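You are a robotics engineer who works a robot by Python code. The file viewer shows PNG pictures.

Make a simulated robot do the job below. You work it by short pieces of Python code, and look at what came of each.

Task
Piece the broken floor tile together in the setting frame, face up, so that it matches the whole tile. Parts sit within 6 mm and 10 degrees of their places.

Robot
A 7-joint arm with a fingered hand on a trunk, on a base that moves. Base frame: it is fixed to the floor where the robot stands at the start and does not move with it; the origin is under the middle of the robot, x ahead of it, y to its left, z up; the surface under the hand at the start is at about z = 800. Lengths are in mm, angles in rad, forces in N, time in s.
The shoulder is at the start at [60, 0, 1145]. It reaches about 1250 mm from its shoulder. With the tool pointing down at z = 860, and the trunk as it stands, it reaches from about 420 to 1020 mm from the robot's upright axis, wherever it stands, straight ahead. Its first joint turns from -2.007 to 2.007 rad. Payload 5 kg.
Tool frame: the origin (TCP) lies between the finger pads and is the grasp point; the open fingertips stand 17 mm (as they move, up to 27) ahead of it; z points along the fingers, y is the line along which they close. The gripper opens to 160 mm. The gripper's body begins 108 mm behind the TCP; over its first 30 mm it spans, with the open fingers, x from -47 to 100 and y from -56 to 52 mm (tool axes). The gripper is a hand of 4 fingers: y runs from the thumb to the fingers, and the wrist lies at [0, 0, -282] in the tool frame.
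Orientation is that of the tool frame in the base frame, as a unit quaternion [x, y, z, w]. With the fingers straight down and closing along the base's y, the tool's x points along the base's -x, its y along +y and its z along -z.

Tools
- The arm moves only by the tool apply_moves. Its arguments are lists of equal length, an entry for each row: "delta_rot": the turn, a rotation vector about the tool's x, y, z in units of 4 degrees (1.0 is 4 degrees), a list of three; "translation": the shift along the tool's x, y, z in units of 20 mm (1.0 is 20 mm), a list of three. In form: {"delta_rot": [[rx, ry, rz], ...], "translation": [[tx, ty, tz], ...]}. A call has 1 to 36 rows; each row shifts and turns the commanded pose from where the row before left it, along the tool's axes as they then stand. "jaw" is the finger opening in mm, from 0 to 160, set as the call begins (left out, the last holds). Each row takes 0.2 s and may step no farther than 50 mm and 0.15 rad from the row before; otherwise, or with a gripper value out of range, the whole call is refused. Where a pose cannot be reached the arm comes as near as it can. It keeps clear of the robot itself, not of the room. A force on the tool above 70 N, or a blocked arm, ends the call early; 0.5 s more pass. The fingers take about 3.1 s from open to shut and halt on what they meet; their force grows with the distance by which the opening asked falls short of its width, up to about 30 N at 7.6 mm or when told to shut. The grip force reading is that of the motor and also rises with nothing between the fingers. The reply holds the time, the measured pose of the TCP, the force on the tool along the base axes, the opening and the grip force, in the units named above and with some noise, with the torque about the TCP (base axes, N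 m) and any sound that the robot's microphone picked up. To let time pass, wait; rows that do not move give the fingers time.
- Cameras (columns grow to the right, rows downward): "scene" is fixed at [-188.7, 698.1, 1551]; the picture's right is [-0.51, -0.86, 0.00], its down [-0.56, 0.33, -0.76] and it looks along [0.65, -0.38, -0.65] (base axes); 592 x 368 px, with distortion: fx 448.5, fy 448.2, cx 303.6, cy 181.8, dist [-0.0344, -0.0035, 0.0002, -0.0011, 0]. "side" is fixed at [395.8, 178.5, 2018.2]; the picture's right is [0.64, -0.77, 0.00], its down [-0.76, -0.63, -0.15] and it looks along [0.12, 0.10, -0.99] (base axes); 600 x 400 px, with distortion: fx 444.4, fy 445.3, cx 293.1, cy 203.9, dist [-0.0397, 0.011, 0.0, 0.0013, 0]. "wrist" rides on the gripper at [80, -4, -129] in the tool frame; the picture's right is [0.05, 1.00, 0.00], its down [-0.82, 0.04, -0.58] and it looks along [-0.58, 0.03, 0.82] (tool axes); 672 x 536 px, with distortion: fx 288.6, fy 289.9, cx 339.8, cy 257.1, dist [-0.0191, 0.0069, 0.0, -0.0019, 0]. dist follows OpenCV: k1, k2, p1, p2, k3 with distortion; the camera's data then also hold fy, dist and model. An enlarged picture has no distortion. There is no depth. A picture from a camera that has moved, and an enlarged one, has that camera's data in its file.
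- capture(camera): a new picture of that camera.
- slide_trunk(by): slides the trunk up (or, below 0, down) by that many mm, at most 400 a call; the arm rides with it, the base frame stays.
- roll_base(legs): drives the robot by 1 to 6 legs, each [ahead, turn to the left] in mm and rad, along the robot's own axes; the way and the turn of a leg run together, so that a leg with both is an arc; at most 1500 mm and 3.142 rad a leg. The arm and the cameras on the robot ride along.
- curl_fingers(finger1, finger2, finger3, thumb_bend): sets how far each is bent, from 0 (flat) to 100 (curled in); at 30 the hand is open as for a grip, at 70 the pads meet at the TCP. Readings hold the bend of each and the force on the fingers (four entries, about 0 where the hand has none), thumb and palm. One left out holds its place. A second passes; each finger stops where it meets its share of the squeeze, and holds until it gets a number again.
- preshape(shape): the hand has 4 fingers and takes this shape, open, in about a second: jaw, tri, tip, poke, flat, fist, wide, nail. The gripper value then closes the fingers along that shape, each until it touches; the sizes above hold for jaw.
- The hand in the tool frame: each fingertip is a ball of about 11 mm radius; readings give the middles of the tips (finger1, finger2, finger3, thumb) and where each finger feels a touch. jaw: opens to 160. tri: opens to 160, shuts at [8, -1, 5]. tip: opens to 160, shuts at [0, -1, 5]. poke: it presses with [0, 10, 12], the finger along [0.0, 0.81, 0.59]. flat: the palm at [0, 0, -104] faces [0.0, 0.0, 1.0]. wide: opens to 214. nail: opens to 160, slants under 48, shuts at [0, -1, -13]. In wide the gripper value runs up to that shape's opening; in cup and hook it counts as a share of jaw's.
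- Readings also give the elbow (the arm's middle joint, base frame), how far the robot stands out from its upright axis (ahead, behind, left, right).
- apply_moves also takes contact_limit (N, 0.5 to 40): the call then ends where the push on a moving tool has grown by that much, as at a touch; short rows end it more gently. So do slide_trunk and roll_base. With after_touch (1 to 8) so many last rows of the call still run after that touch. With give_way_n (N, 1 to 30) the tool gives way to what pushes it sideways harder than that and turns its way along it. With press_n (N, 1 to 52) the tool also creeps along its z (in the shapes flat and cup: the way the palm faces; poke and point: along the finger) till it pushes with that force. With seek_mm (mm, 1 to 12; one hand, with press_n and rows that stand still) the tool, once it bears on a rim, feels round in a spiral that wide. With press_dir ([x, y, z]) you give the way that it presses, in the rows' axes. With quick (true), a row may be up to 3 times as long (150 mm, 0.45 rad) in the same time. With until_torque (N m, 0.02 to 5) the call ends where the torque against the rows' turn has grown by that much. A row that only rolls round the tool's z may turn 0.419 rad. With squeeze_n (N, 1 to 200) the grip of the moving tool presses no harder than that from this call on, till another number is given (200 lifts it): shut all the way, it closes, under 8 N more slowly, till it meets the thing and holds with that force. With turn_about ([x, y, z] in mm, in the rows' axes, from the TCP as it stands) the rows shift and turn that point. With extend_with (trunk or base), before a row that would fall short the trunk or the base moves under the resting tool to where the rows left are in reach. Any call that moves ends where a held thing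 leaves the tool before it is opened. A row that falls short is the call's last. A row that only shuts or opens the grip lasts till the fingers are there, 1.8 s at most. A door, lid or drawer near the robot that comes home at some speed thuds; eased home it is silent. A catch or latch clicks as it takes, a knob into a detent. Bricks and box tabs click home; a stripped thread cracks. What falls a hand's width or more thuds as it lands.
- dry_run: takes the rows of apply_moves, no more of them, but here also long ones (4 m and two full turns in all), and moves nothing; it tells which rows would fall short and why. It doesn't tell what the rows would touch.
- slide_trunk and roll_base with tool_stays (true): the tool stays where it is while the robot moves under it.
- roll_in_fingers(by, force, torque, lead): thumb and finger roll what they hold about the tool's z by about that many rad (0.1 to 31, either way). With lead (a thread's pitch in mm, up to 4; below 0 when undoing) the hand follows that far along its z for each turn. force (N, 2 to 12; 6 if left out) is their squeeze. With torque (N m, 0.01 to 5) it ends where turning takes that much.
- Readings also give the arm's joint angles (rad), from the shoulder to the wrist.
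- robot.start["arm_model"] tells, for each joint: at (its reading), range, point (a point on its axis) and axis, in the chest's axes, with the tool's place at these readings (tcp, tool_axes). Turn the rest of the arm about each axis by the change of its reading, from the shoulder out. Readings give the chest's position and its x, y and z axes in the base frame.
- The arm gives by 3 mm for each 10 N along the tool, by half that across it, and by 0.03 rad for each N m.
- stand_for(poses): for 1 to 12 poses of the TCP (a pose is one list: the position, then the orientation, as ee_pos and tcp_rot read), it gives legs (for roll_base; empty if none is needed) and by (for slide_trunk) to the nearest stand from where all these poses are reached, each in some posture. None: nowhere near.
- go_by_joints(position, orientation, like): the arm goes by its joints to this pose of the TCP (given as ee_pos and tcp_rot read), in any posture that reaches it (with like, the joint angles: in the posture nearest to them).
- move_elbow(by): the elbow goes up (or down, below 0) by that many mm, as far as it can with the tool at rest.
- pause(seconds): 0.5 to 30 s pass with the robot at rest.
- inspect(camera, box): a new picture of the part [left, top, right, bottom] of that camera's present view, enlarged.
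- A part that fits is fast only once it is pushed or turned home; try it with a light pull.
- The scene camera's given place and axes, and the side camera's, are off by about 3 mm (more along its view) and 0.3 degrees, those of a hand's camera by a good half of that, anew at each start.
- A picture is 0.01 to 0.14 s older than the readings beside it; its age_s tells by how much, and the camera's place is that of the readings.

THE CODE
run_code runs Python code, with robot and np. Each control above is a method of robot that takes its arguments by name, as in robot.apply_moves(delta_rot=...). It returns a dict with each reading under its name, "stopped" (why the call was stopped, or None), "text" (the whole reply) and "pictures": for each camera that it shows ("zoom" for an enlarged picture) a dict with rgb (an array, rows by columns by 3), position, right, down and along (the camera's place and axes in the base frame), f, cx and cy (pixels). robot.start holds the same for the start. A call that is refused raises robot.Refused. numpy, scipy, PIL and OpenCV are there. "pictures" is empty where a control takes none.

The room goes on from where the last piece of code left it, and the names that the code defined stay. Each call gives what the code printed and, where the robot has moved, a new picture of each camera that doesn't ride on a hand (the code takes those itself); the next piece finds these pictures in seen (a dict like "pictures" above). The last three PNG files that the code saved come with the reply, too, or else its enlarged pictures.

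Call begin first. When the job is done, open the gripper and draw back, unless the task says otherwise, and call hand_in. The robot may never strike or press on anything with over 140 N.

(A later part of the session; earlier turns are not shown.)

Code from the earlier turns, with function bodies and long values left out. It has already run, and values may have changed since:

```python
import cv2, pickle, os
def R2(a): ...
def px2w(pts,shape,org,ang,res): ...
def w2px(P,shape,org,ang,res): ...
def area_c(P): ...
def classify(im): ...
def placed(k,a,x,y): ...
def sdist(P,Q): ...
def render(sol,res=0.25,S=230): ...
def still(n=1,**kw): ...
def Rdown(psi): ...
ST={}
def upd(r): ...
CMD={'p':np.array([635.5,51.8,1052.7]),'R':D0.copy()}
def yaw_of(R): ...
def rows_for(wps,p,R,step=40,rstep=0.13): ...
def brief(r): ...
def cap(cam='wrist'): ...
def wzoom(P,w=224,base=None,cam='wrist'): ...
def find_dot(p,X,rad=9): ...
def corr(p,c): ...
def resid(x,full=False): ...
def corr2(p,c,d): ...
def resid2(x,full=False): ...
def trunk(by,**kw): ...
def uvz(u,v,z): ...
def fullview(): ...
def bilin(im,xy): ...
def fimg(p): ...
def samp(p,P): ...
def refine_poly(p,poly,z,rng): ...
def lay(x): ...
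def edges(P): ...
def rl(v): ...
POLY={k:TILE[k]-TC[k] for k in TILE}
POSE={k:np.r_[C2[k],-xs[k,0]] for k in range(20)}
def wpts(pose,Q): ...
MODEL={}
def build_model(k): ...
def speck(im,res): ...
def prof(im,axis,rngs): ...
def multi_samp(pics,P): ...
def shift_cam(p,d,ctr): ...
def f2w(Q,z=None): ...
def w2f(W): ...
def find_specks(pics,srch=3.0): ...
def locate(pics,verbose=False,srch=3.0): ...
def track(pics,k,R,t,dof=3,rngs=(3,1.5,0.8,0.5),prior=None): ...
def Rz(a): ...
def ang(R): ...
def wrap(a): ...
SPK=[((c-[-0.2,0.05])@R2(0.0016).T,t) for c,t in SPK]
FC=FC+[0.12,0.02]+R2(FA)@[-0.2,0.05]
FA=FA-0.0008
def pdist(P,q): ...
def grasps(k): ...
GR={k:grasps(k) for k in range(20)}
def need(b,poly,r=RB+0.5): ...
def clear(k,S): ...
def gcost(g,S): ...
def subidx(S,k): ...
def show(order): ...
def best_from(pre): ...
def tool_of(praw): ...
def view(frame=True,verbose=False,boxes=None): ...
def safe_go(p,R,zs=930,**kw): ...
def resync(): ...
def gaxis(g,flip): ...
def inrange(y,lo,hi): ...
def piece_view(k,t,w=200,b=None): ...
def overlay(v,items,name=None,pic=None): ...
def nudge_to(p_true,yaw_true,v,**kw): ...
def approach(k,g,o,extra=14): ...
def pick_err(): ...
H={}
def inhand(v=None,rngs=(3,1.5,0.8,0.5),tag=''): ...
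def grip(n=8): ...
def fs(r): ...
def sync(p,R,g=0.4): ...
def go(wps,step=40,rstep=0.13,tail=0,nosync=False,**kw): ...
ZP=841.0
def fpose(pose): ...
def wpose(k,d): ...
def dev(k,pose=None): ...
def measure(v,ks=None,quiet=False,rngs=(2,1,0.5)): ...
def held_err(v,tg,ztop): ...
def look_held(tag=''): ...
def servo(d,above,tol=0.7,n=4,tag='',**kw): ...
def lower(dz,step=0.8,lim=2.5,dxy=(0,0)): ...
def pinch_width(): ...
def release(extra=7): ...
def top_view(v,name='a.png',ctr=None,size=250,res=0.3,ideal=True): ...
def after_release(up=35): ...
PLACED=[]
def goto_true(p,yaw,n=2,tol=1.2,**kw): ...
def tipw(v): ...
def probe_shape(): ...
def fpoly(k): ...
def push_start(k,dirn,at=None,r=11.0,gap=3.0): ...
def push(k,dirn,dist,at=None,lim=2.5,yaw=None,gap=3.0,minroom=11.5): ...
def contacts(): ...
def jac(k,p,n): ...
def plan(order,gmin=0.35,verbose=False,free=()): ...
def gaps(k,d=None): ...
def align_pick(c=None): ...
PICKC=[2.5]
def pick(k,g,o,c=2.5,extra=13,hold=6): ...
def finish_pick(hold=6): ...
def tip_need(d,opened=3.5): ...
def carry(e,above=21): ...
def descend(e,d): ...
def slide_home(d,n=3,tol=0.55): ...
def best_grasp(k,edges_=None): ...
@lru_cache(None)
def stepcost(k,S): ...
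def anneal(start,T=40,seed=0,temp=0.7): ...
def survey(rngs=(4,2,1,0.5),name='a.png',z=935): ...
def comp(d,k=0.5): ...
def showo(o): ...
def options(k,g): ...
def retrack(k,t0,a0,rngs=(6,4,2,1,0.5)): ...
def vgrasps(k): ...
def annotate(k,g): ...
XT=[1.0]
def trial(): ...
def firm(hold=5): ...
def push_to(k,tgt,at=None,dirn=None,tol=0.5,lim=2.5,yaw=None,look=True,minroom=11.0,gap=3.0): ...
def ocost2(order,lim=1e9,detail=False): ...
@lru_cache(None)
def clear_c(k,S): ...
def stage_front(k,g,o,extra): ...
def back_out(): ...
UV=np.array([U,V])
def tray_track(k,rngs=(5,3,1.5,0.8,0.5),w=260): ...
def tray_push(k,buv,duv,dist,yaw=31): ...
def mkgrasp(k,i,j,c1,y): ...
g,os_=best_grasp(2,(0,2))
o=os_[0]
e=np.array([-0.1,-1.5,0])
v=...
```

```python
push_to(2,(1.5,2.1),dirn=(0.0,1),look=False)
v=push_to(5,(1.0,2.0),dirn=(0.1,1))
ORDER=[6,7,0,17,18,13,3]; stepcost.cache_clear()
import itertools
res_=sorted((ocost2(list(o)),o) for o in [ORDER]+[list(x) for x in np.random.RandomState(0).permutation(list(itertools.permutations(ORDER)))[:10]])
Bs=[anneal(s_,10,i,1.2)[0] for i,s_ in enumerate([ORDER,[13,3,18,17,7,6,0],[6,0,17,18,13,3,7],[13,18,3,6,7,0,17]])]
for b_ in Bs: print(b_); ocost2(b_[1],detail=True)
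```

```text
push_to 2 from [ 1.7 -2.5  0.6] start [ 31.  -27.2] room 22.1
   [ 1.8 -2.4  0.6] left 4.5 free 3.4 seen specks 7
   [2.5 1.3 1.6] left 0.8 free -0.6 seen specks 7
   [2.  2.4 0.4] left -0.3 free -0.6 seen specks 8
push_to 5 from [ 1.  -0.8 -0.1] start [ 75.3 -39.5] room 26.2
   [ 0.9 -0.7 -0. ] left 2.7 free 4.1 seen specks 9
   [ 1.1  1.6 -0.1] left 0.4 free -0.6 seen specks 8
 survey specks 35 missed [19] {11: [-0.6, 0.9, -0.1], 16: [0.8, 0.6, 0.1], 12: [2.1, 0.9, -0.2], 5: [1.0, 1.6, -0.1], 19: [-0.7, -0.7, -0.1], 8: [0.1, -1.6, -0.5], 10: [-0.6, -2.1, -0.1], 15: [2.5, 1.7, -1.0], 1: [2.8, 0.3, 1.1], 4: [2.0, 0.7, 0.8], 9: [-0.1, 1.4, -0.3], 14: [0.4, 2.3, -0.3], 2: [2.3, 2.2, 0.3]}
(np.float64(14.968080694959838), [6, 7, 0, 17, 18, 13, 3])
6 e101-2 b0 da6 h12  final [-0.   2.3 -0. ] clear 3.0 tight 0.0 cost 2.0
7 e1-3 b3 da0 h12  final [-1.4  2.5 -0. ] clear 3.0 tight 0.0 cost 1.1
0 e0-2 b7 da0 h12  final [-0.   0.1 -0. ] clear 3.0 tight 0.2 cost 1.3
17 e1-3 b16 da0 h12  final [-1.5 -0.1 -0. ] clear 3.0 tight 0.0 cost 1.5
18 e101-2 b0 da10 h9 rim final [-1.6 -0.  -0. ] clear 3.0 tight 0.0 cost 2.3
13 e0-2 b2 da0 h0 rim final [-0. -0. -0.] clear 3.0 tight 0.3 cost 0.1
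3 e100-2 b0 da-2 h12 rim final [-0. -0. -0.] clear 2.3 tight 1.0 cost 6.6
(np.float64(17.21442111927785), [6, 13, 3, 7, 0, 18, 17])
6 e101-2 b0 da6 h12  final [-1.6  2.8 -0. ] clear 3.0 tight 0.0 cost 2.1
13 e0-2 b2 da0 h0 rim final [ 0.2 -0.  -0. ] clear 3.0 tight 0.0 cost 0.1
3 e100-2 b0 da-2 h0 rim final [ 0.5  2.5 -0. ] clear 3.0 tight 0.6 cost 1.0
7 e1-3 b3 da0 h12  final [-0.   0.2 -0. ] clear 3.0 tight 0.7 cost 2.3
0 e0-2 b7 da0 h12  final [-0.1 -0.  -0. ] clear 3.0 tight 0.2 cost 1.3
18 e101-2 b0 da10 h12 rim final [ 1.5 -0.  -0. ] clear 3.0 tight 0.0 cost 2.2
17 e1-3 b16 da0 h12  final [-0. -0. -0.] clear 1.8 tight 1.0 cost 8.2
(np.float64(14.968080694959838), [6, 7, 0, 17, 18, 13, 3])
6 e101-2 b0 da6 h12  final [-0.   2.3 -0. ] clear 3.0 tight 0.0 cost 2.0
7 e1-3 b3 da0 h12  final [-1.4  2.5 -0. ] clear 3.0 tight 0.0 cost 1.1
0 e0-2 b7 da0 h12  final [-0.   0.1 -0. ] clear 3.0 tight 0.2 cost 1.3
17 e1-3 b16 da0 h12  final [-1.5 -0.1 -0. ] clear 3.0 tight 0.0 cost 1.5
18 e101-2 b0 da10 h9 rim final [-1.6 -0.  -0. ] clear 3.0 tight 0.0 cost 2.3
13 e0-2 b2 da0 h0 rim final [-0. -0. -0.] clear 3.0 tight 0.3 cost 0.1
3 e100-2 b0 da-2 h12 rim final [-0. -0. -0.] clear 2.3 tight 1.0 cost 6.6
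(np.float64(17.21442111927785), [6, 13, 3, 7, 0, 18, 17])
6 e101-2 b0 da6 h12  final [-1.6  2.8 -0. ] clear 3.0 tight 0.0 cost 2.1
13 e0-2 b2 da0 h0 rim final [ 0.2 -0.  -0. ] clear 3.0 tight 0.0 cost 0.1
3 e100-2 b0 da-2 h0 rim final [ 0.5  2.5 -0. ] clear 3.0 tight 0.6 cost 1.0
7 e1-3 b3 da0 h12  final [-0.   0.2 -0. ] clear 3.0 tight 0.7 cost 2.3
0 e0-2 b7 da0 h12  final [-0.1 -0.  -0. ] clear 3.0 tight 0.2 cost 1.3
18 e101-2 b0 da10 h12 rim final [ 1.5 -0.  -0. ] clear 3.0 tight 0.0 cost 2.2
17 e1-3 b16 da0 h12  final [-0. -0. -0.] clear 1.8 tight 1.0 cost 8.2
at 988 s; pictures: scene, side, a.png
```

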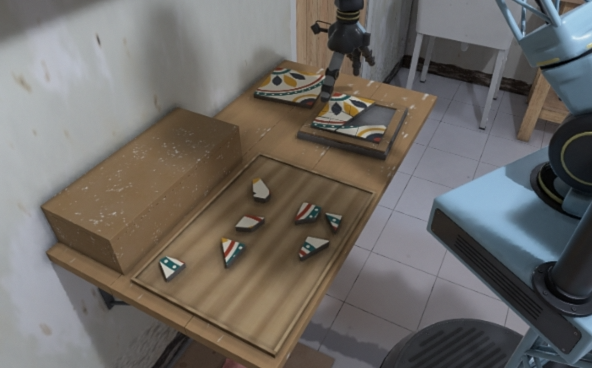

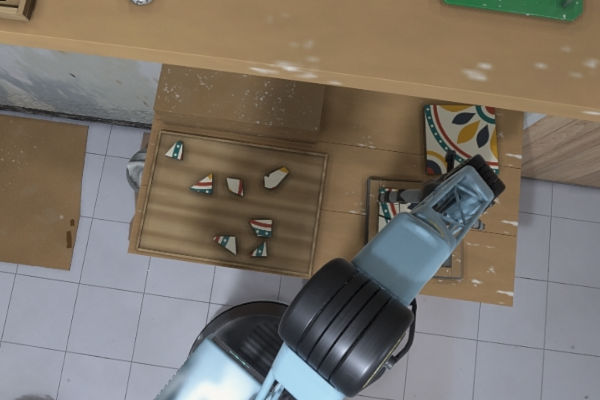

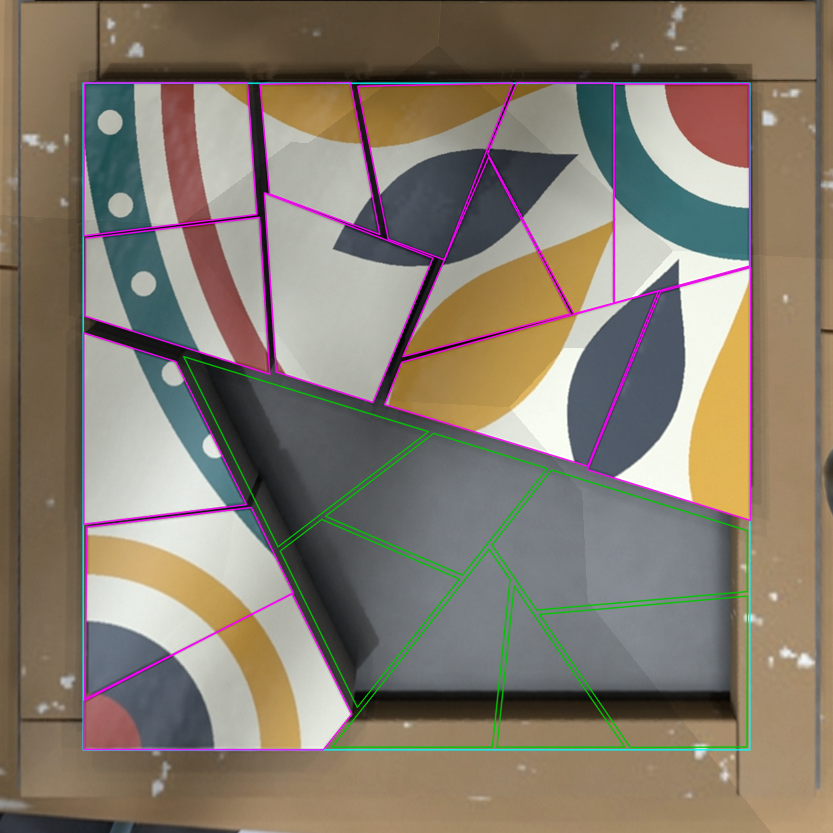

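```python
pickle.dump(dict(POSE=POSE,PLACED=PLACED,MODEL=MODEL,SPK=SPK,FC=FC,FA=FA),open('state.pkl','wb'))
ORDER=[6,7,0,17,18,13,3]
print([(x['da'],round(x['off'],1),round(x['cost'],1)) for x in GR[6] if x['i']==101])
g,os_=best_grasp(6,(101,2)); o=os_[0]
XT[0]=0.7; PICKC[0]=2.2
if CMD['p'][2]<868: go([(np.r_[CMD['p'][:2],872],CMD['R'])],step=8)
stage_front(6,g,o,9); approach(6,g,o,9); trial()
```

```text
[(np.float64(0.0), np.float64(-3.6), np.float64(5.0)), (np.float64(2.0), np.float64(-2.5), np.float64(3.4)), (np.float64(4.0), np.float64(-1.4), np.float64(2.5)), (np.float64(6.0), np.float64(-0.3), np.float64(2.3)), (np.float64(8.0), np.float64(0.8), np.float64(2.7)), (np.float64(10.0), np.float64(1.8), np.float64(3.9)), (np.float64(12.0), np.float64(2.9), np.float64(5.7))]
6 e101-2 b0 da6 off0 mg38 w46 h12 rim False
   {'flip': 0, 'yp': -190.0, 'yq': -246.0, 'vmax': 694.0, 'vcam': 722.0, 'room': [43.0, 63.0]}
   {'flip': 1, 'yp': -10.0, 'yq': -66.0, 'vmax': 748.0, 'vcam': 561.0, 'room': [62.0, 43.0]}
{'p': [416.6, 512.2, 903.8], 'yaw': 169.4, 'F': [0.2, 0.1, -0.6], 'op': 56.2, 'g': 0.1, 'st': None} 2.274
hover 0.85 0.02 [-0.7 -1.5 -0.4] -0.1
 pick err (tool x,y,z) [ 1.1 -0.6 20.9] yaw -0.1 q 0.88
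 pick err (tool x,y,z) [-1.9  0.5  4.4] yaw -0.0 q 0.89
 pick err (tool x,y,z) [ 0.8 -0.1  2.6] yaw -0.0 q 0.91
 pick err (tool x,y,z) [-0.2 -0.1  3.3] yaw -0.1 q 0.88
 pick err (tool x,y,z) [-0.2  0.4  2.6] yaw -0.0 q 0.9
{'p': [423.8, 507.0, 828.6], 'yaw': 169.6, 'F': [0.2, 0.4, -0.9], 'op': 43.1, 'g': 2.5, 'st': None} [0.0, 3.0, 0.0, 0.1, 3.0, 0.1] [None, [0.1, 23.6, 6.1], None, [-0.8, -24.3, 4.4]] [[-0.3, 31.1, 6.2], [-0.2, -35.4, 4.0]]
 inhand gripped [-1.3 -7.8  3.2] moved [-0.1  0.1  0.1] tilt xy [ 0.1 -0.1] turn -0.1 q 0.82
 inhand lifted [-1.4 -7.7  3.4] moved [-0.1  0.1  0.2] tilt xy [-0.  -0.1] turn -0.0 q 0.83
 inhand 3s [-1.3 -7.7  3.4] moved [ 0.  0. -0.] tilt xy [-0. -0.] turn 0.0 q 0.84
[0.0, 2.9, 0.1, 0.1, 2.9, 0.0] [None, [0.3, 22.2, 5.5], None, [-1.3, -23.8, 4.9]]
at 1004 s; pictures: scene, side, a.png, b.png
```

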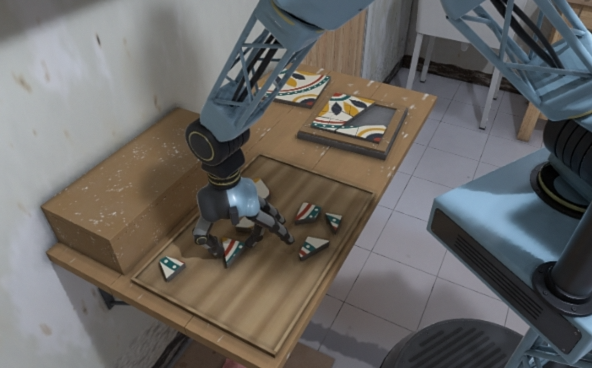

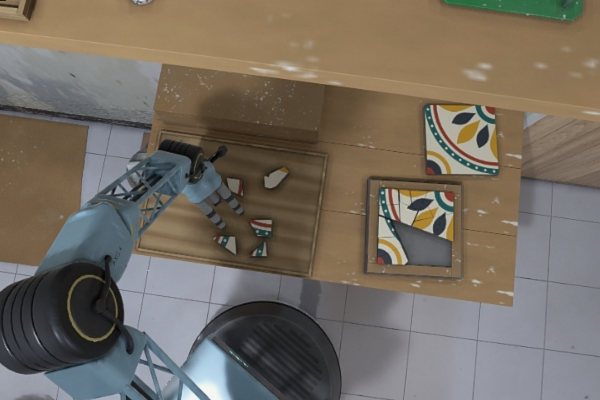

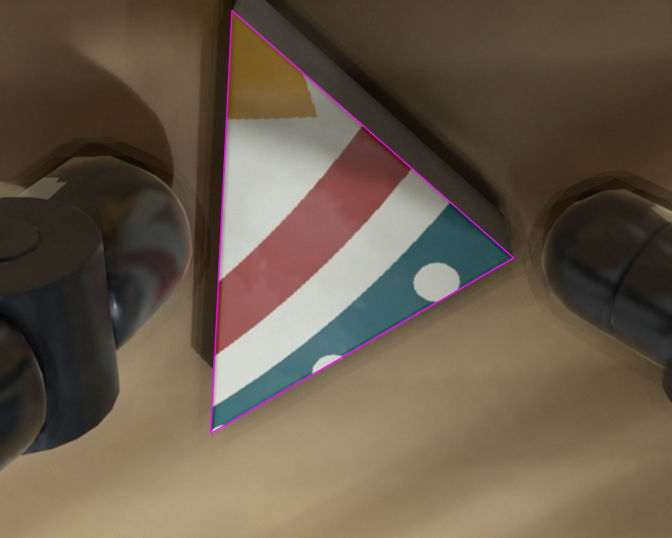

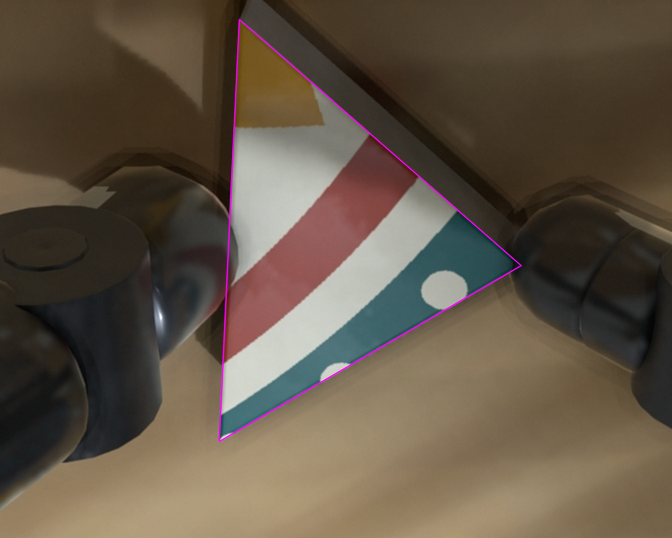

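```python
print(ST['r']['elbow']); firm(5)
e=np.array([2.5,-1.5,0]); print(gaps(6,e)); v=carry(e,above=19.5,tol=1.1); print(gaps(6,H['d']))
if min(min(x) for x in gaps(6,H['d']).values())>1.5: r,v=descend(e,e)
top_view(v,'c.png'); print(ST['r']['elbow'])
```

```text
[171.3, 359.1, 1474.5]
  [1.0, 60.0, 0.0, 59.0] [0.1, 4.2, 0.0, 0.1, 4.2, 0.0]
 inhand held [-1.5 -7.9  3.5] moved [-0.1 -0.2  0.1] tilt xy [-0.5 -0.1] turn -0.1 q 0.82
{2: [4.6, 4.7], 8: [3.5, 3.6], 10: [4.4, 4.5], 9: [3.3, 3.4], 14: [4.3, 4.4]}
 carried 2.107 [0.0, 4.1, 0.0, 0.0, 4.0, 0.0]
 inhand  [-1.4 -8.1  3.5] moved [ 0.1 -0.1 -0. ] tilt xy [-0.8 -0. ] turn -0.1 q 0.81
  held dev [ 2.5 -0.5 -0. ] above 21.0 tcp z 865.5 specks 7
{2: [3.6, 3.7], 8: [3.9, 4.1], 10: [4.9, 5.0], 9: [2.3, 2.4], 14: [3.3, 3.4]}
  end height 858.2 (8), shard on floor at 844.5
  lower False [-0.1, -0.1, 0.2] [0.0, 4.1, 0.0, 0.0, 4.1, 0.0] [None, [0.3, 22.2, 5.4], None, [-0.9, -23.5, 5.1]]
 inhand  [-1.3 -8.1  3.3] moved [ 0.1 -0.  -0.1] tilt xy [-0.6  0.1] turn 0.0 q 0.82
  held dev [ 3.2 -1.7 -0.1] above 14.8 tcp z 859.1 specks 7
  gaps {2: [4.6, 4.7], 8: [4.0, 4.1], 10: [5.0, 5.0], 9: [3.2, 3.3], 14: [4.3, 4.4]}
[391.3, 183.1, 1475.6]
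at 1017 s; pictures: scene, side, c.png
```

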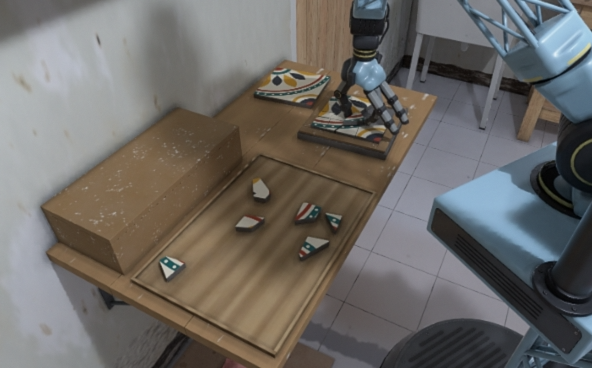

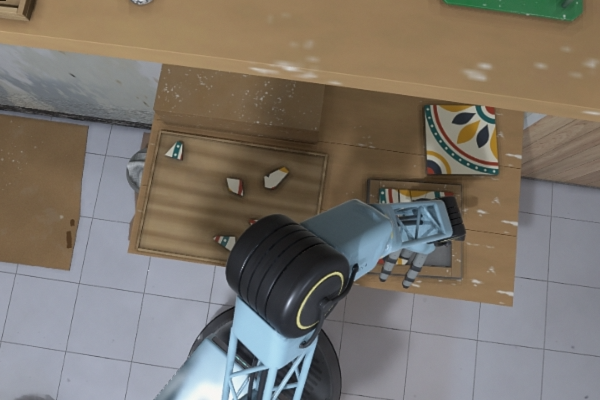

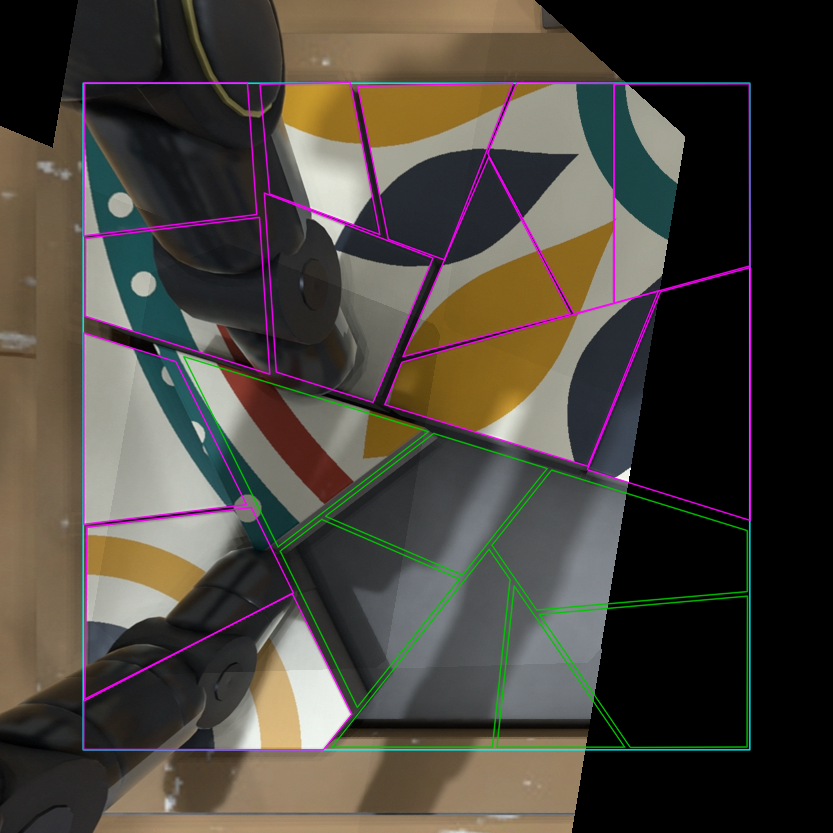

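```python
def seat(zgoal=857.7,n=3):
    v=H['v']
    for i in range(n):
        if v['p'][2]<=zgoal+0.2: break
        r=lower(v['p'][2]-zgoal+0.5,step=0.4,lim=2.0); v=look_held()
        if r['stopped'] or r['force'][2]>1.8: break
    print('  gaps',gaps(H['k'],H['d'])); return H['t'][2]-ZP<14.6 and np.abs(H['tilt']).max()<5
if seat():
    release(6); v=after_release()
    if H['rest'][2]>0.5 and abs(H['rest'][1][2]-ZP)<1.5: v=push_to(6,(-1.3,2.3))
```

```text
lower True [0.0, -0.2, 1.2] [0.1, 4.3, 0.1, 0.0, 5.2, 0.0] [None, [0.0, 21.5, 6.3], None, [-1.2, -27.3, 7.9]]
 inhand  [-1.3 -8.   3.3] moved [ 0.   0.1 -0.1] tilt xy [-0.5  0.1] turn -0.0 q 0.85
  held dev [ 3.3 -1.6 -0. ] above 13.2 tcp z 857.5 specks 7
  gaps {2: [4.5, 4.6], 8: [4.2, 4.3], 10: [5.1, 5.2], 9: [3.1, 3.2], 14: [4.1, 4.3]}
  release 49.2 [0.0, 0.2, 0.0, 0.1, 0.4, 0.0] [0.8, -0.5, 0.5] []
 laid 6 [ 2.1 -2.8  0.4] dz -0.2 tilt 0.2 q 0.99 specks 12
push_to 6 from [ 2.2 -2.9  0.4] start [-14.4 -39.2] room 26.3
   [ 2.1 -2.9  0.4] left 6.2 free 1.9 seen specks 9
   [-0.1  0.8  0.7] left 2.0 free -0.7 seen specks 9
   [-1.2  2.9  0.7] left -0.4 free -0.7 seen specks 9
 survey specks 34 missed [] {11: [-0.6, 0.8, -0.1], 16: [0.7, 0.6, 0.1], 12: [2.1, 0.8, -0.2], 5: [1.0, 1.6, -0.1], 19: [-0.7, -0.8, -0.1], 8: [0.1, -1.7, -0.5], 10: [-0.6, -2.2, -0.1], 15: [2.5, 1.6, -1.0], 1: [2.9, 0.3, 1.0], 4: [2.0, 0.7, 0.7], 9: [-0.1, 1.4, -0.2], 14: [0.4, 2.3, -0.3], 2: [2.3, 2.1, 0.4], 6: [-1.3, 2.8, 0.8]}
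at 1045 s; pictures: scene, side, a.png
```

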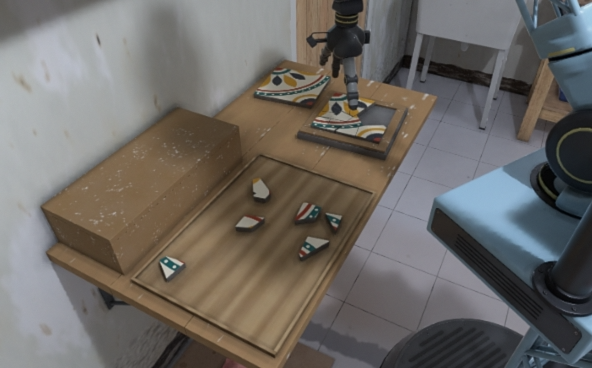

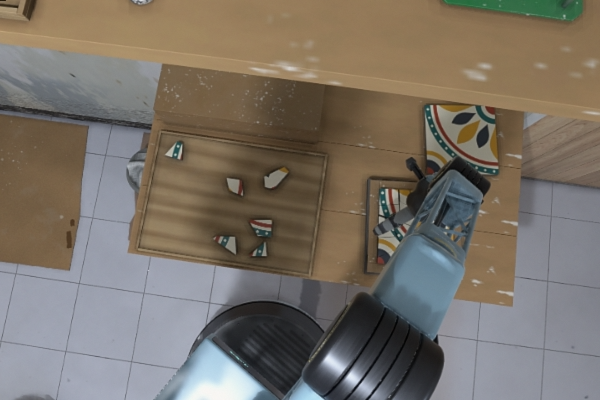

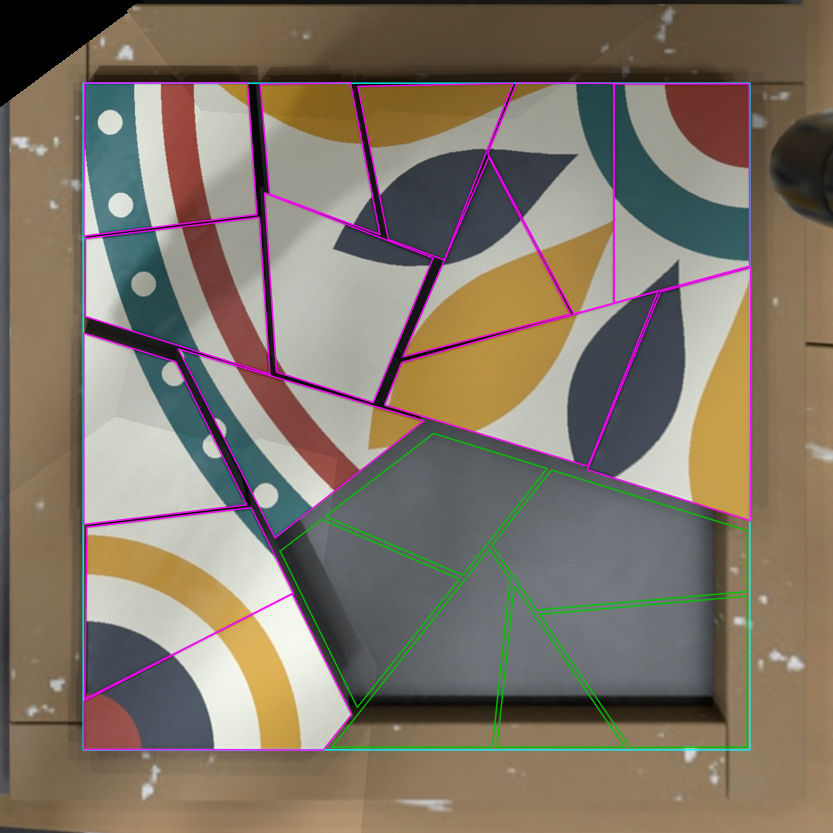

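```python
g,os_=best_grasp(7); o=min(os_,key=lambda o:o['vmax']); XT[0]=1.0; PICKC[0]=3.0
stage_front(7,g,o,11); approach(7,g,o,11); finish_pick(5)
e=np.array([-0.3,-0.5,0]); print(gaps(7,e)); v=carry(e,above=19.5,tol=1.2); print(gaps(7,H['d']))
if min(min(x) for x in gaps(7,H['d']).values())>1.5:
    r,v=descend(e,e)
    if seat(): release(6); v=after_release()
```

```text
7 e1-3 b3 da0 off0 mg9 w37 h12 rim False
   {'flip': 0, 'yp': -130.0, 'yq': -254.0, 'vmax': 723.0, 'vcam': 745.0, 'room': [43.0, 115.0]}
   {'flip': 1, 'yp': 50.0, 'yq': -74.0, 'vmax': 682.0, 'vcam': 550.0, 'room': [116.0, 44.0]}
{'p': [460.3, 439.9, 905.4], 'yaw': 49.8, 'F': [-0.3, 0.7, 0.1], 'op': 49.2, 'g': 0.1, 'st': None} -1.173
hover 0.98 0.01 [ 0.3 -0.4 -1.1] 0.1
 pick err (tool x,y,z) [-2.  -0.3 20.5] yaw -0.1 q 0.98
 pick err (tool x,y,z) [-0.1  0.4  5.9] yaw -0.0 q 0.99
 pick err (tool x,y,z) [-0.6  0.4  3.2] yaw -0.0 q 0.98
{'p': [476.3, 448.7, 829.4], 'yaw': 49.8, 'F': [-0.6, 0.0, -0.6], 'op': 35.0, 'g': 2.8, 'st': None} [0.1, 1.9, 0.0, 0.0, 2.0, 0.0] [None, [-1.0, 18.0, 6.0], None, [-1.4, -18.0, 4.4]] [[-0.2, 26.7, 6.1], [0.4, -29.0, 4.5]]
 inhand gripped [-1.2  0.3  3.6] moved [ 0.1  0.8 -0.1] tilt xy [ 0.  -0.2] turn -0.0 q 0.87
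 inhand lifted [-1.2  0.5  3.9] moved [-0.1  0.1  0.2] tilt xy [ 0.1 -0.2] turn 0.0 q 0.84
  [1.0, 62.0, 0.0, 62.0] [0.0, 4.2, 0.0, 0.0, 4.2, 0.0]
 inhand held [-1.2  0.3  3.8] moved [ 0.  -0.2 -0.1] tilt xy [-0.4 -0.2] turn 0.0 q 0.79
{2: [4.5, 4.8], 6: [4.5, 5.0]}
 carried -0.325 [0.0, 4.2, 0.0, 0.1, 4.1, 0.0]
 inhand  [-1.4  0.3  3.9] moved [-0.1  0.1  0.1] tilt xy [-0.3 -0.2] turn -0.0 q 0.76
  held dev [-2.1 -1.4  0.2] above 19.8 tcp z 864.7 specks 20
 inhand  [-1.3  0.3  3.9] moved [ 0. -0. -0.] tilt xy [-0.3 -0.1] turn 0.0 q 0.76
  held dev [-1.  -1.  -0.4] above 20.7 tcp z 865.6 specks 21
{2: [5.1, 5.6], 6: [4.2, 5.0]}
  end height 858.2 (2), shard on floor at 844.9
  lower False [0.2, 0.1, -1.8] [0.0, 4.2, 0.0, 0.0, 4.0, 0.1] [None, [-0.3, 18.5, 5.9], None, [-1.0, -18.4, 5.2]]
 inhand  [-1.3  0.3  3.9] moved [0. 0. 0.] tilt xy [-0.4 -0.2] turn -0.0 q 0.76
  held dev [-0.5 -0.9 -0.3] above 13.1 tcp z 858.0 specks 20
  gaps {2: [4.9, 5.4], 6: [4.5, 5.3]}
  lower False [-0.1, -0.1, -0.4] [0.0, 4.1, 0.0, 0.0, 4.1, 0.0] [None, [-0.3, 18.3, 6.2], None, [-0.5, -18.1, 4.7]]
 inhand  [-1.3  0.3  3.8] moved [ 0.  0. -0.] tilt xy [-0.4 -0.1] turn 0.0 q 0.75
  held dev [-0.5 -0.9 -0.3] above 13.1 tcp z 857.9 specks 20
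  lower False [0.3, -0.6, -0.1] [0.0, 4.0, 0.0, 0.0, 4.1, 0.0] [None, [0.4, 17.8, 6.2], None, [-0.8, -18.6, 5.2]]
 inhand  [-1.3  0.3  3.8] moved [ 0. -0. -0.] tilt xy [-0.4 -0.1] turn -0.0 q 0.75
  held dev [-1.5 -1.1 -0.3] above 12.5 tcp z 857.3 specks 20
  gaps {2: [5.4, 5.8], 6: [4.1, 4.8]}
  release 38.6 [0.1, 0.1, 0.1, 0.0, 0.1, 0.0] [-0.3, -0.8, 0.0] []
 laid 7 [-1.7  1.  -2.6] dz -0.3 tilt 0.1 q 0.99 specks 24
at 1076 s; pictures: scene, side, b.png, a.png
```

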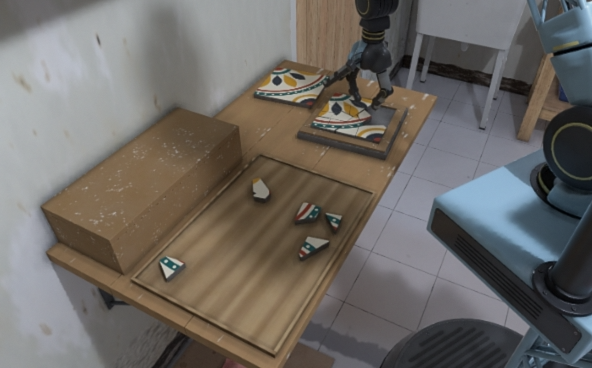

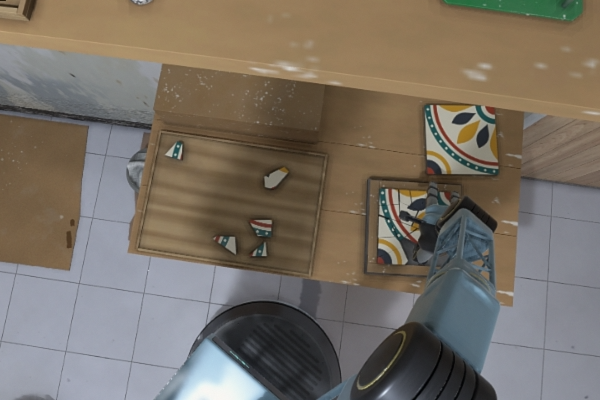

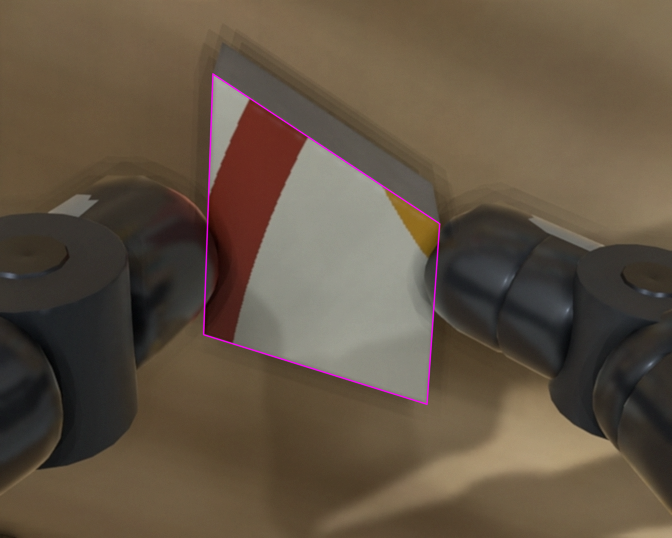

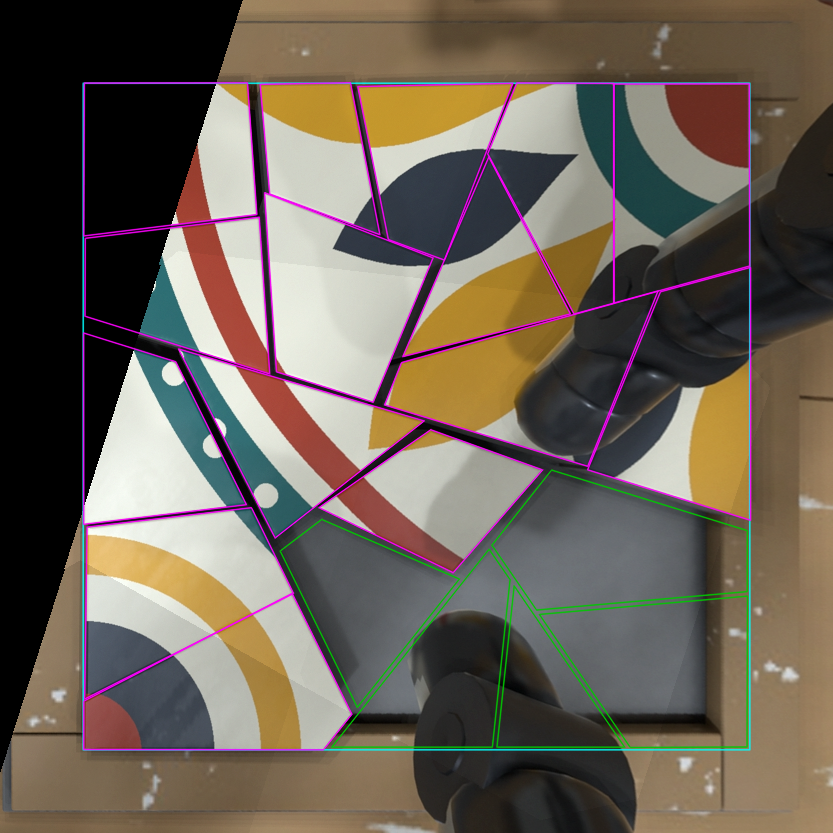

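```python
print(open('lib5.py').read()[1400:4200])
print(ST['r']['shape'],CMD['p'],CMD['yaw'])
print(fpoly(7).round(1), w2f(POSE[7][:2]).round(1))
print(plan(ORDER,verbose=True,free=(7,)))
im=top_view(view(),'a.png')
```

```text
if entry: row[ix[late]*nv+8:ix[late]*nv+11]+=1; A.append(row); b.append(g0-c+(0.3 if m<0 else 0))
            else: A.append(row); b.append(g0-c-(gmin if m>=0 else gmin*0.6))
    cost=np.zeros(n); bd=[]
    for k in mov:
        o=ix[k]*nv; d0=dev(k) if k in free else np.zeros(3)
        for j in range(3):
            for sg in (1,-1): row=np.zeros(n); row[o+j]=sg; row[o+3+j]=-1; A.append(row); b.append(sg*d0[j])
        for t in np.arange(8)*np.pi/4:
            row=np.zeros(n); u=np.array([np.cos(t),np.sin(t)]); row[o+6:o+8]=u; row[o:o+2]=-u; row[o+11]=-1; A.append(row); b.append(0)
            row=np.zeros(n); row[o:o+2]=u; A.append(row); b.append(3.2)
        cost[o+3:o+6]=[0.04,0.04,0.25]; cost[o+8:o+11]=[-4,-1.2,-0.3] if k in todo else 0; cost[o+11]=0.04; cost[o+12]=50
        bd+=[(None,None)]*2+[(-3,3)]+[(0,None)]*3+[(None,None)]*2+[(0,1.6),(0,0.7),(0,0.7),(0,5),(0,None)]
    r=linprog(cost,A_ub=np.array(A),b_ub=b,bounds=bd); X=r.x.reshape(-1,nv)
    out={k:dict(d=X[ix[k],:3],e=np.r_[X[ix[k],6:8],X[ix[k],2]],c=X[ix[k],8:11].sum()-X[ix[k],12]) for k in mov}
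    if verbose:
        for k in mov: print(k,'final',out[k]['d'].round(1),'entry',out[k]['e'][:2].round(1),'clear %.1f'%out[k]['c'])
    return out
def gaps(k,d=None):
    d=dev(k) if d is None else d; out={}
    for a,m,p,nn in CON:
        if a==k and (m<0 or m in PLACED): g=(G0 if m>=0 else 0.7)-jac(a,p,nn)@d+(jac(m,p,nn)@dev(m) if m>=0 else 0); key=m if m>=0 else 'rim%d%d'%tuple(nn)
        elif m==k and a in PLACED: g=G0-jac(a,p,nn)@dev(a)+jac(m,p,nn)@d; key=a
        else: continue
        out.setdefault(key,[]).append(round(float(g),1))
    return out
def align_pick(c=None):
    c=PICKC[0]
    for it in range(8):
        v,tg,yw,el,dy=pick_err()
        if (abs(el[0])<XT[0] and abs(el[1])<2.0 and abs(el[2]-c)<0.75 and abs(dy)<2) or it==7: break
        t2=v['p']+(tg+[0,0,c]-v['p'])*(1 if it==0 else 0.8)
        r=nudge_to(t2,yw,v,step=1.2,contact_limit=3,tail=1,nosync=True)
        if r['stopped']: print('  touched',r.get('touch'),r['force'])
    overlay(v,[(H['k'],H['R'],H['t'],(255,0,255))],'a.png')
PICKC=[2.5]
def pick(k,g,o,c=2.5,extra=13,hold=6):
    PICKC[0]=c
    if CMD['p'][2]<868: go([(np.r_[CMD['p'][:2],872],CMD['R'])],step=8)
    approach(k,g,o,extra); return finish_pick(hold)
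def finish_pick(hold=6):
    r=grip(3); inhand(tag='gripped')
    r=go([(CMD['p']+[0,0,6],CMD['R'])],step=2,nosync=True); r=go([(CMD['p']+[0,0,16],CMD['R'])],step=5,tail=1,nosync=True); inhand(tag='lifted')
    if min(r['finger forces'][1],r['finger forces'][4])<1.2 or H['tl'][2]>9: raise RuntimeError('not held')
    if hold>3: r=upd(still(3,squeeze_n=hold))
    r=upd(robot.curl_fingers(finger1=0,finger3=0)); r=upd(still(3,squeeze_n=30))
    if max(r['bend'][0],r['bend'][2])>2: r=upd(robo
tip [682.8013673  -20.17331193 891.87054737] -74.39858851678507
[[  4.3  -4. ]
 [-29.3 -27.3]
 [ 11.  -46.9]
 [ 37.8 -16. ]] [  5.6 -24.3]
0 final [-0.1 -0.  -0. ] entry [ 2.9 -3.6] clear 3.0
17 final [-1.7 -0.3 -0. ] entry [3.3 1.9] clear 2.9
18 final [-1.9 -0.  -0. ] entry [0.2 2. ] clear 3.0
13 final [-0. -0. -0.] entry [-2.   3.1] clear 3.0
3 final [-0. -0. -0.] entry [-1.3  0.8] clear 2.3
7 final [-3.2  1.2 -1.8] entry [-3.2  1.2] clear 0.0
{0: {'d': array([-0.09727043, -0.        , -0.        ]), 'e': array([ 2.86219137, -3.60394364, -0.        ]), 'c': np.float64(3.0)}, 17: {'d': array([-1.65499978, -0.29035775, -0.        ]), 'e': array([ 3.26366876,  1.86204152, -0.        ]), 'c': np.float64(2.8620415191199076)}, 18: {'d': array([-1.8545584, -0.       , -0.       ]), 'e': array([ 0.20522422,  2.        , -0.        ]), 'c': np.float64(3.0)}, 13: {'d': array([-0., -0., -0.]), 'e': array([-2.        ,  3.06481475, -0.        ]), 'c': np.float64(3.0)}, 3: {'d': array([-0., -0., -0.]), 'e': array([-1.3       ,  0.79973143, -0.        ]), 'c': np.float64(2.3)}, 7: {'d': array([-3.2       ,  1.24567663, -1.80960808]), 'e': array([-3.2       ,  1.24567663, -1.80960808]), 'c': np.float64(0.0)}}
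at 1076 s; pictures: a.png
```

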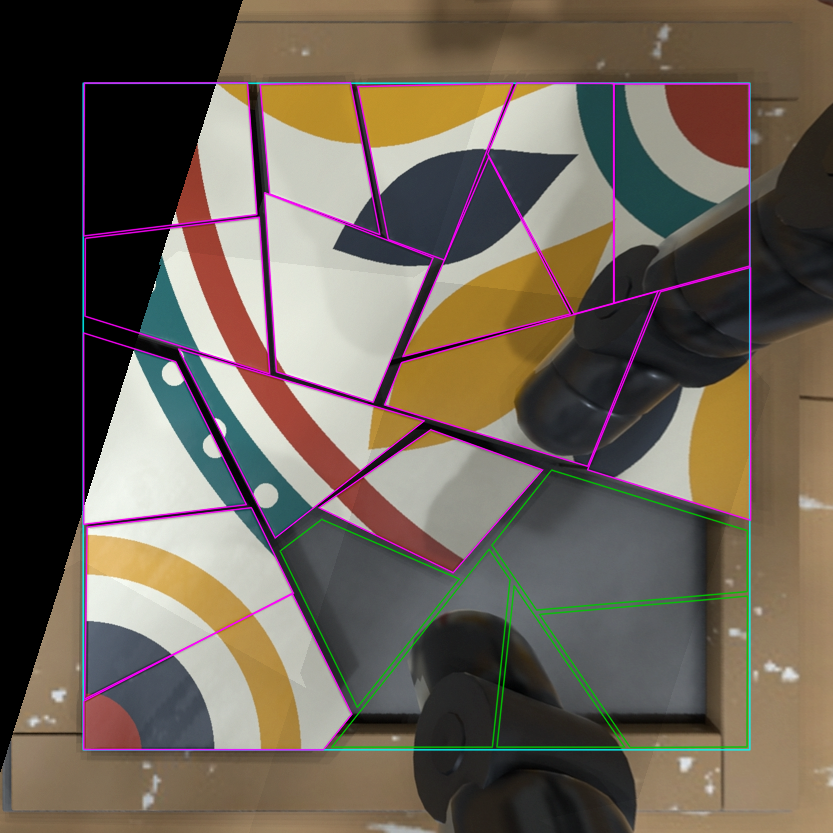

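```python
print(gaps(7))
v=push_to(7,(-1.0,2.7),at=(6,-44.5),dirn=(0.3,0.95))
print(gaps(7)); plan(ORDER,verbose=True);
```

```text
{2: [3.1, 5.0], 6: [1.0, 3.3]}
push_to 7 from [-1.8  1.  -2.6] start [  0.7 -56.3] room 32.7
   [-1.7  1.1 -2.6] left 1.8 free 3.6 seen specks 7
   [-1.5  1.4 -2.4] left 1.4 free -0.6 seen specks 7
   [-0.7  2.8 -1. ] left -0.2 free -0.6 seen specks 7
 survey specks 34 missed [19, 8] {11: [-0.6, 0.8, -0.0], 16: [0.8, 0.5, 0.1], 12: [2.1, 0.9, -0.2], 5: [1.1, 1.6, -0.1], 19: [-0.7, -0.7, -0.0], 8: [0.2, -1.7, -0.5], 10: [-0.6, -2.1, -0.1], 15: [2.5, 1.6, -1.0], 1: [2.9, 0.3, 1.1], 4: [2.0, 0.7, 0.8], 9: [-0.1, 1.4, -0.3], 14: [0.4, 2.3, -0.2], 2: [2.3, 2.1, 0.4], 6: [-1.3, 2.8, 0.8], 7: [-1.0, 3.0, -0.9]}
{2: [1.3, 2.0], 6: [0.9, 2.0]}
0 final [-0.   0.1 -0. ] entry [1.  0.1] clear 3.0
17 final [-1.8 -0.5 -0. ] entry [3.1 1.8] clear 2.8
18 final [-2.1 -0.  -0. ] entry [0.1 2. ] clear 3.0
13 final [-0.  -0.4 -0. ] entry [-2.   2.7] clear 3.0
3 final [-0.3 -0.  -0. ] entry [-1.3  0.4] clear 2.3
at 1096 s; pictures: scene, side, a.png
```

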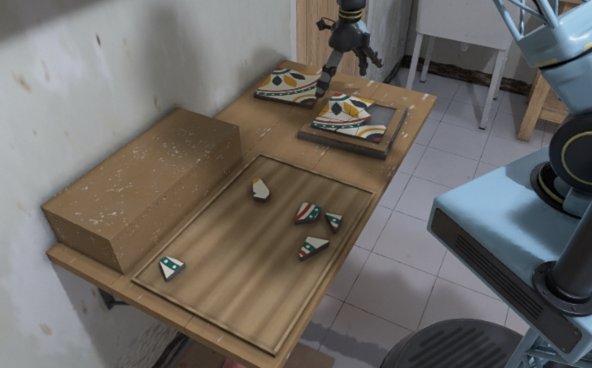

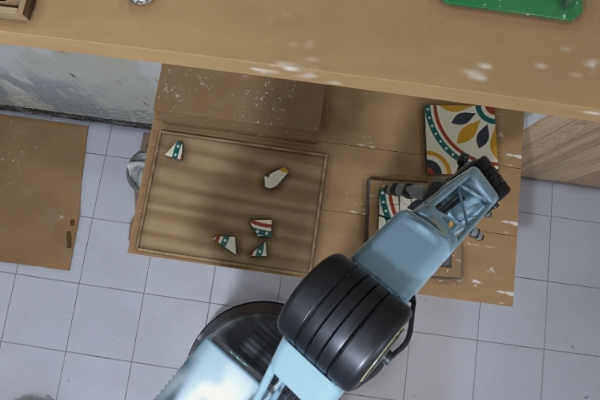

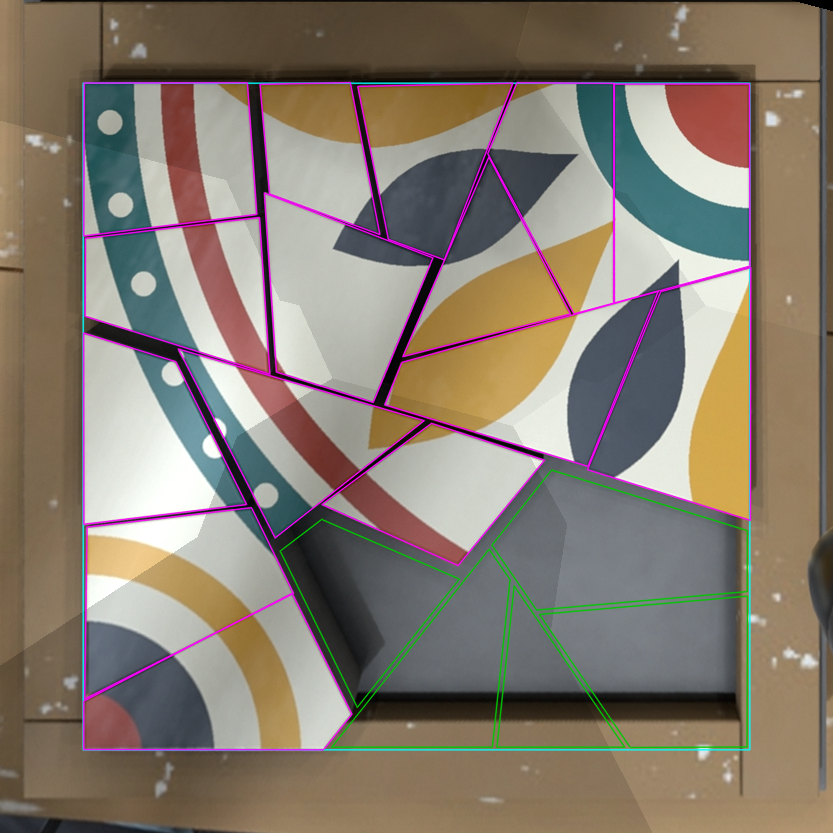

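```python
print((wpts(POSE[0],POLY[0])@UV.T).round(0),(UV@POSE[0][:2]).round(1))
g,os_=best_grasp(0,(0,2))
tray_push(0,(-347,726.5),(0.84,-0.54),45)
print((wpts(POSE[0],POLY[0])@UV.T).round(0))
g,os_=best_grasp(0,(0,2))
```

```text
[[-349.  696.]
 [-300.  690.]
 [-306.  734.]
 [-321.  740.]] [-320.1  711.3]
0 e0-2 b7 da0 off0 mg8 w46 h12 rim False
   {'flip': 0, 'yp': 107.0, 'yq': -190.0, 'vmax': 800.0, 'vcam': 715.0, 'room': [41.0, 4.0]}
   {'flip': 1, 'yp': -73.0, 'yq': -10.0, 'vmax': 858.0, 'vcam': 761.0, 'room': [3.0, 41.0]}
  tray 0 [-318.4  712. ] angle -117.9 q 0.98 dz -1.6
  tray 0 [-319.7  713.2] angle -117.8 q 0.98 dz -0.8
{'p': [489.9, 597.9, 825.0], 'yaw': 31.0, 'F': [0.8, 0.1, 0.0], 'op': 226.3, 'g': 0.0, 'st': None} None
  tray 0 [-315.2  709.1] angle -118.0 q 0.93 dz -0.0
  tray 0 [-308.   706.1] angle -116.7 q 0.92 dz -1.5
  tray 0 [-301.3  699.8] angle -116.8 q 0.91 dz -0.2
  tray 0 [-293.8  696.3] angle -116.7 q 0.92 dz 0.2
  tray 0 [-285.1  690.9] angle -116.5 q 0.94 dz -1.0
[[-313.  675.]
 [-264.  670.]
 [-272.  714.]
 [-286.  720.]]
0 e0-2 b7 da0 off0 mg8 w46 h12 rim False
   {'flip': 0, 'yp': 108.0, 'yq': -190.0, 'vmax': 779.0, 'vcam': 698.0, 'room': [77.0, 24.0]}
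   {'flip': 1, 'yp': -72.0, 'yq': -10.0, 'vmax': 838.0, 'vcam': 738.0, 'room': [23.0, 77.0]}
at 1125 s; pictures: scene, side, a.png
```

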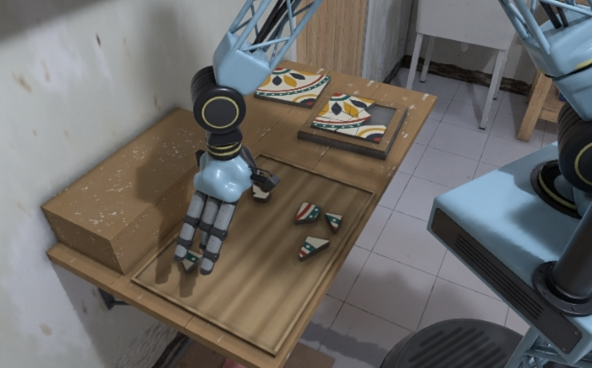

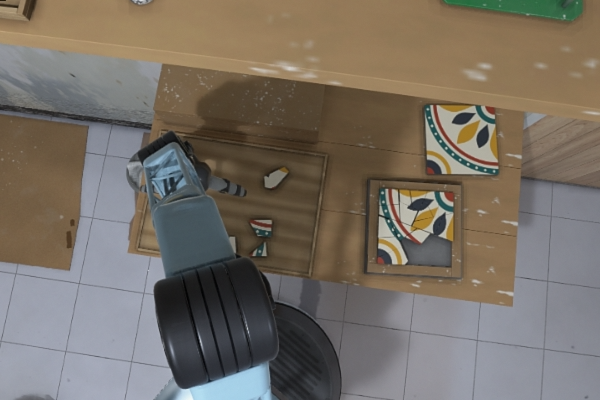

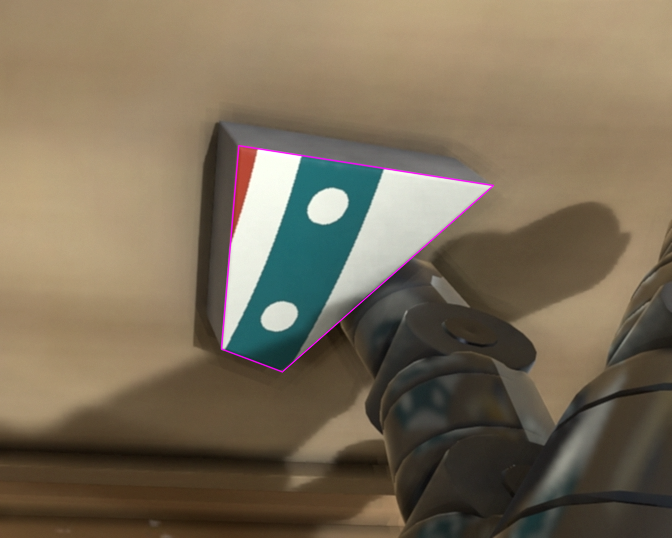

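```python
o=os_[0]; XT[0]=1.0; PICKC[0]=2.8
stage_front(0,g,o,13); print(ST['r']['shape'],ST['r']['opening'])
assert ST['r']['shape']=='tip'
approach(0,g,o,13)
```

```text
{'p': [386.9, 562.6, 905.0], 'yaw': 107.7, 'F': [0.7, 0.0, -0.2], 'op': 58.6, 'g': 0.0, 'st': None} -1.861
tip 58.6
hover 0.95 0.02 [ 0.5  1.3 -0.9] -0.0
 pick err (tool x,y,z) [ 0.5  0.  19.3] yaw -0.0 q 0.92
 pick err (tool x,y,z) [-1.1 -0.9  5.4] yaw 0.0 q 0.94
 pick err (tool x,y,z) [0.2 0.5 2.7] yaw 0.1 q 0.94
at 1133 s; pictures: scene, side, a.png
```

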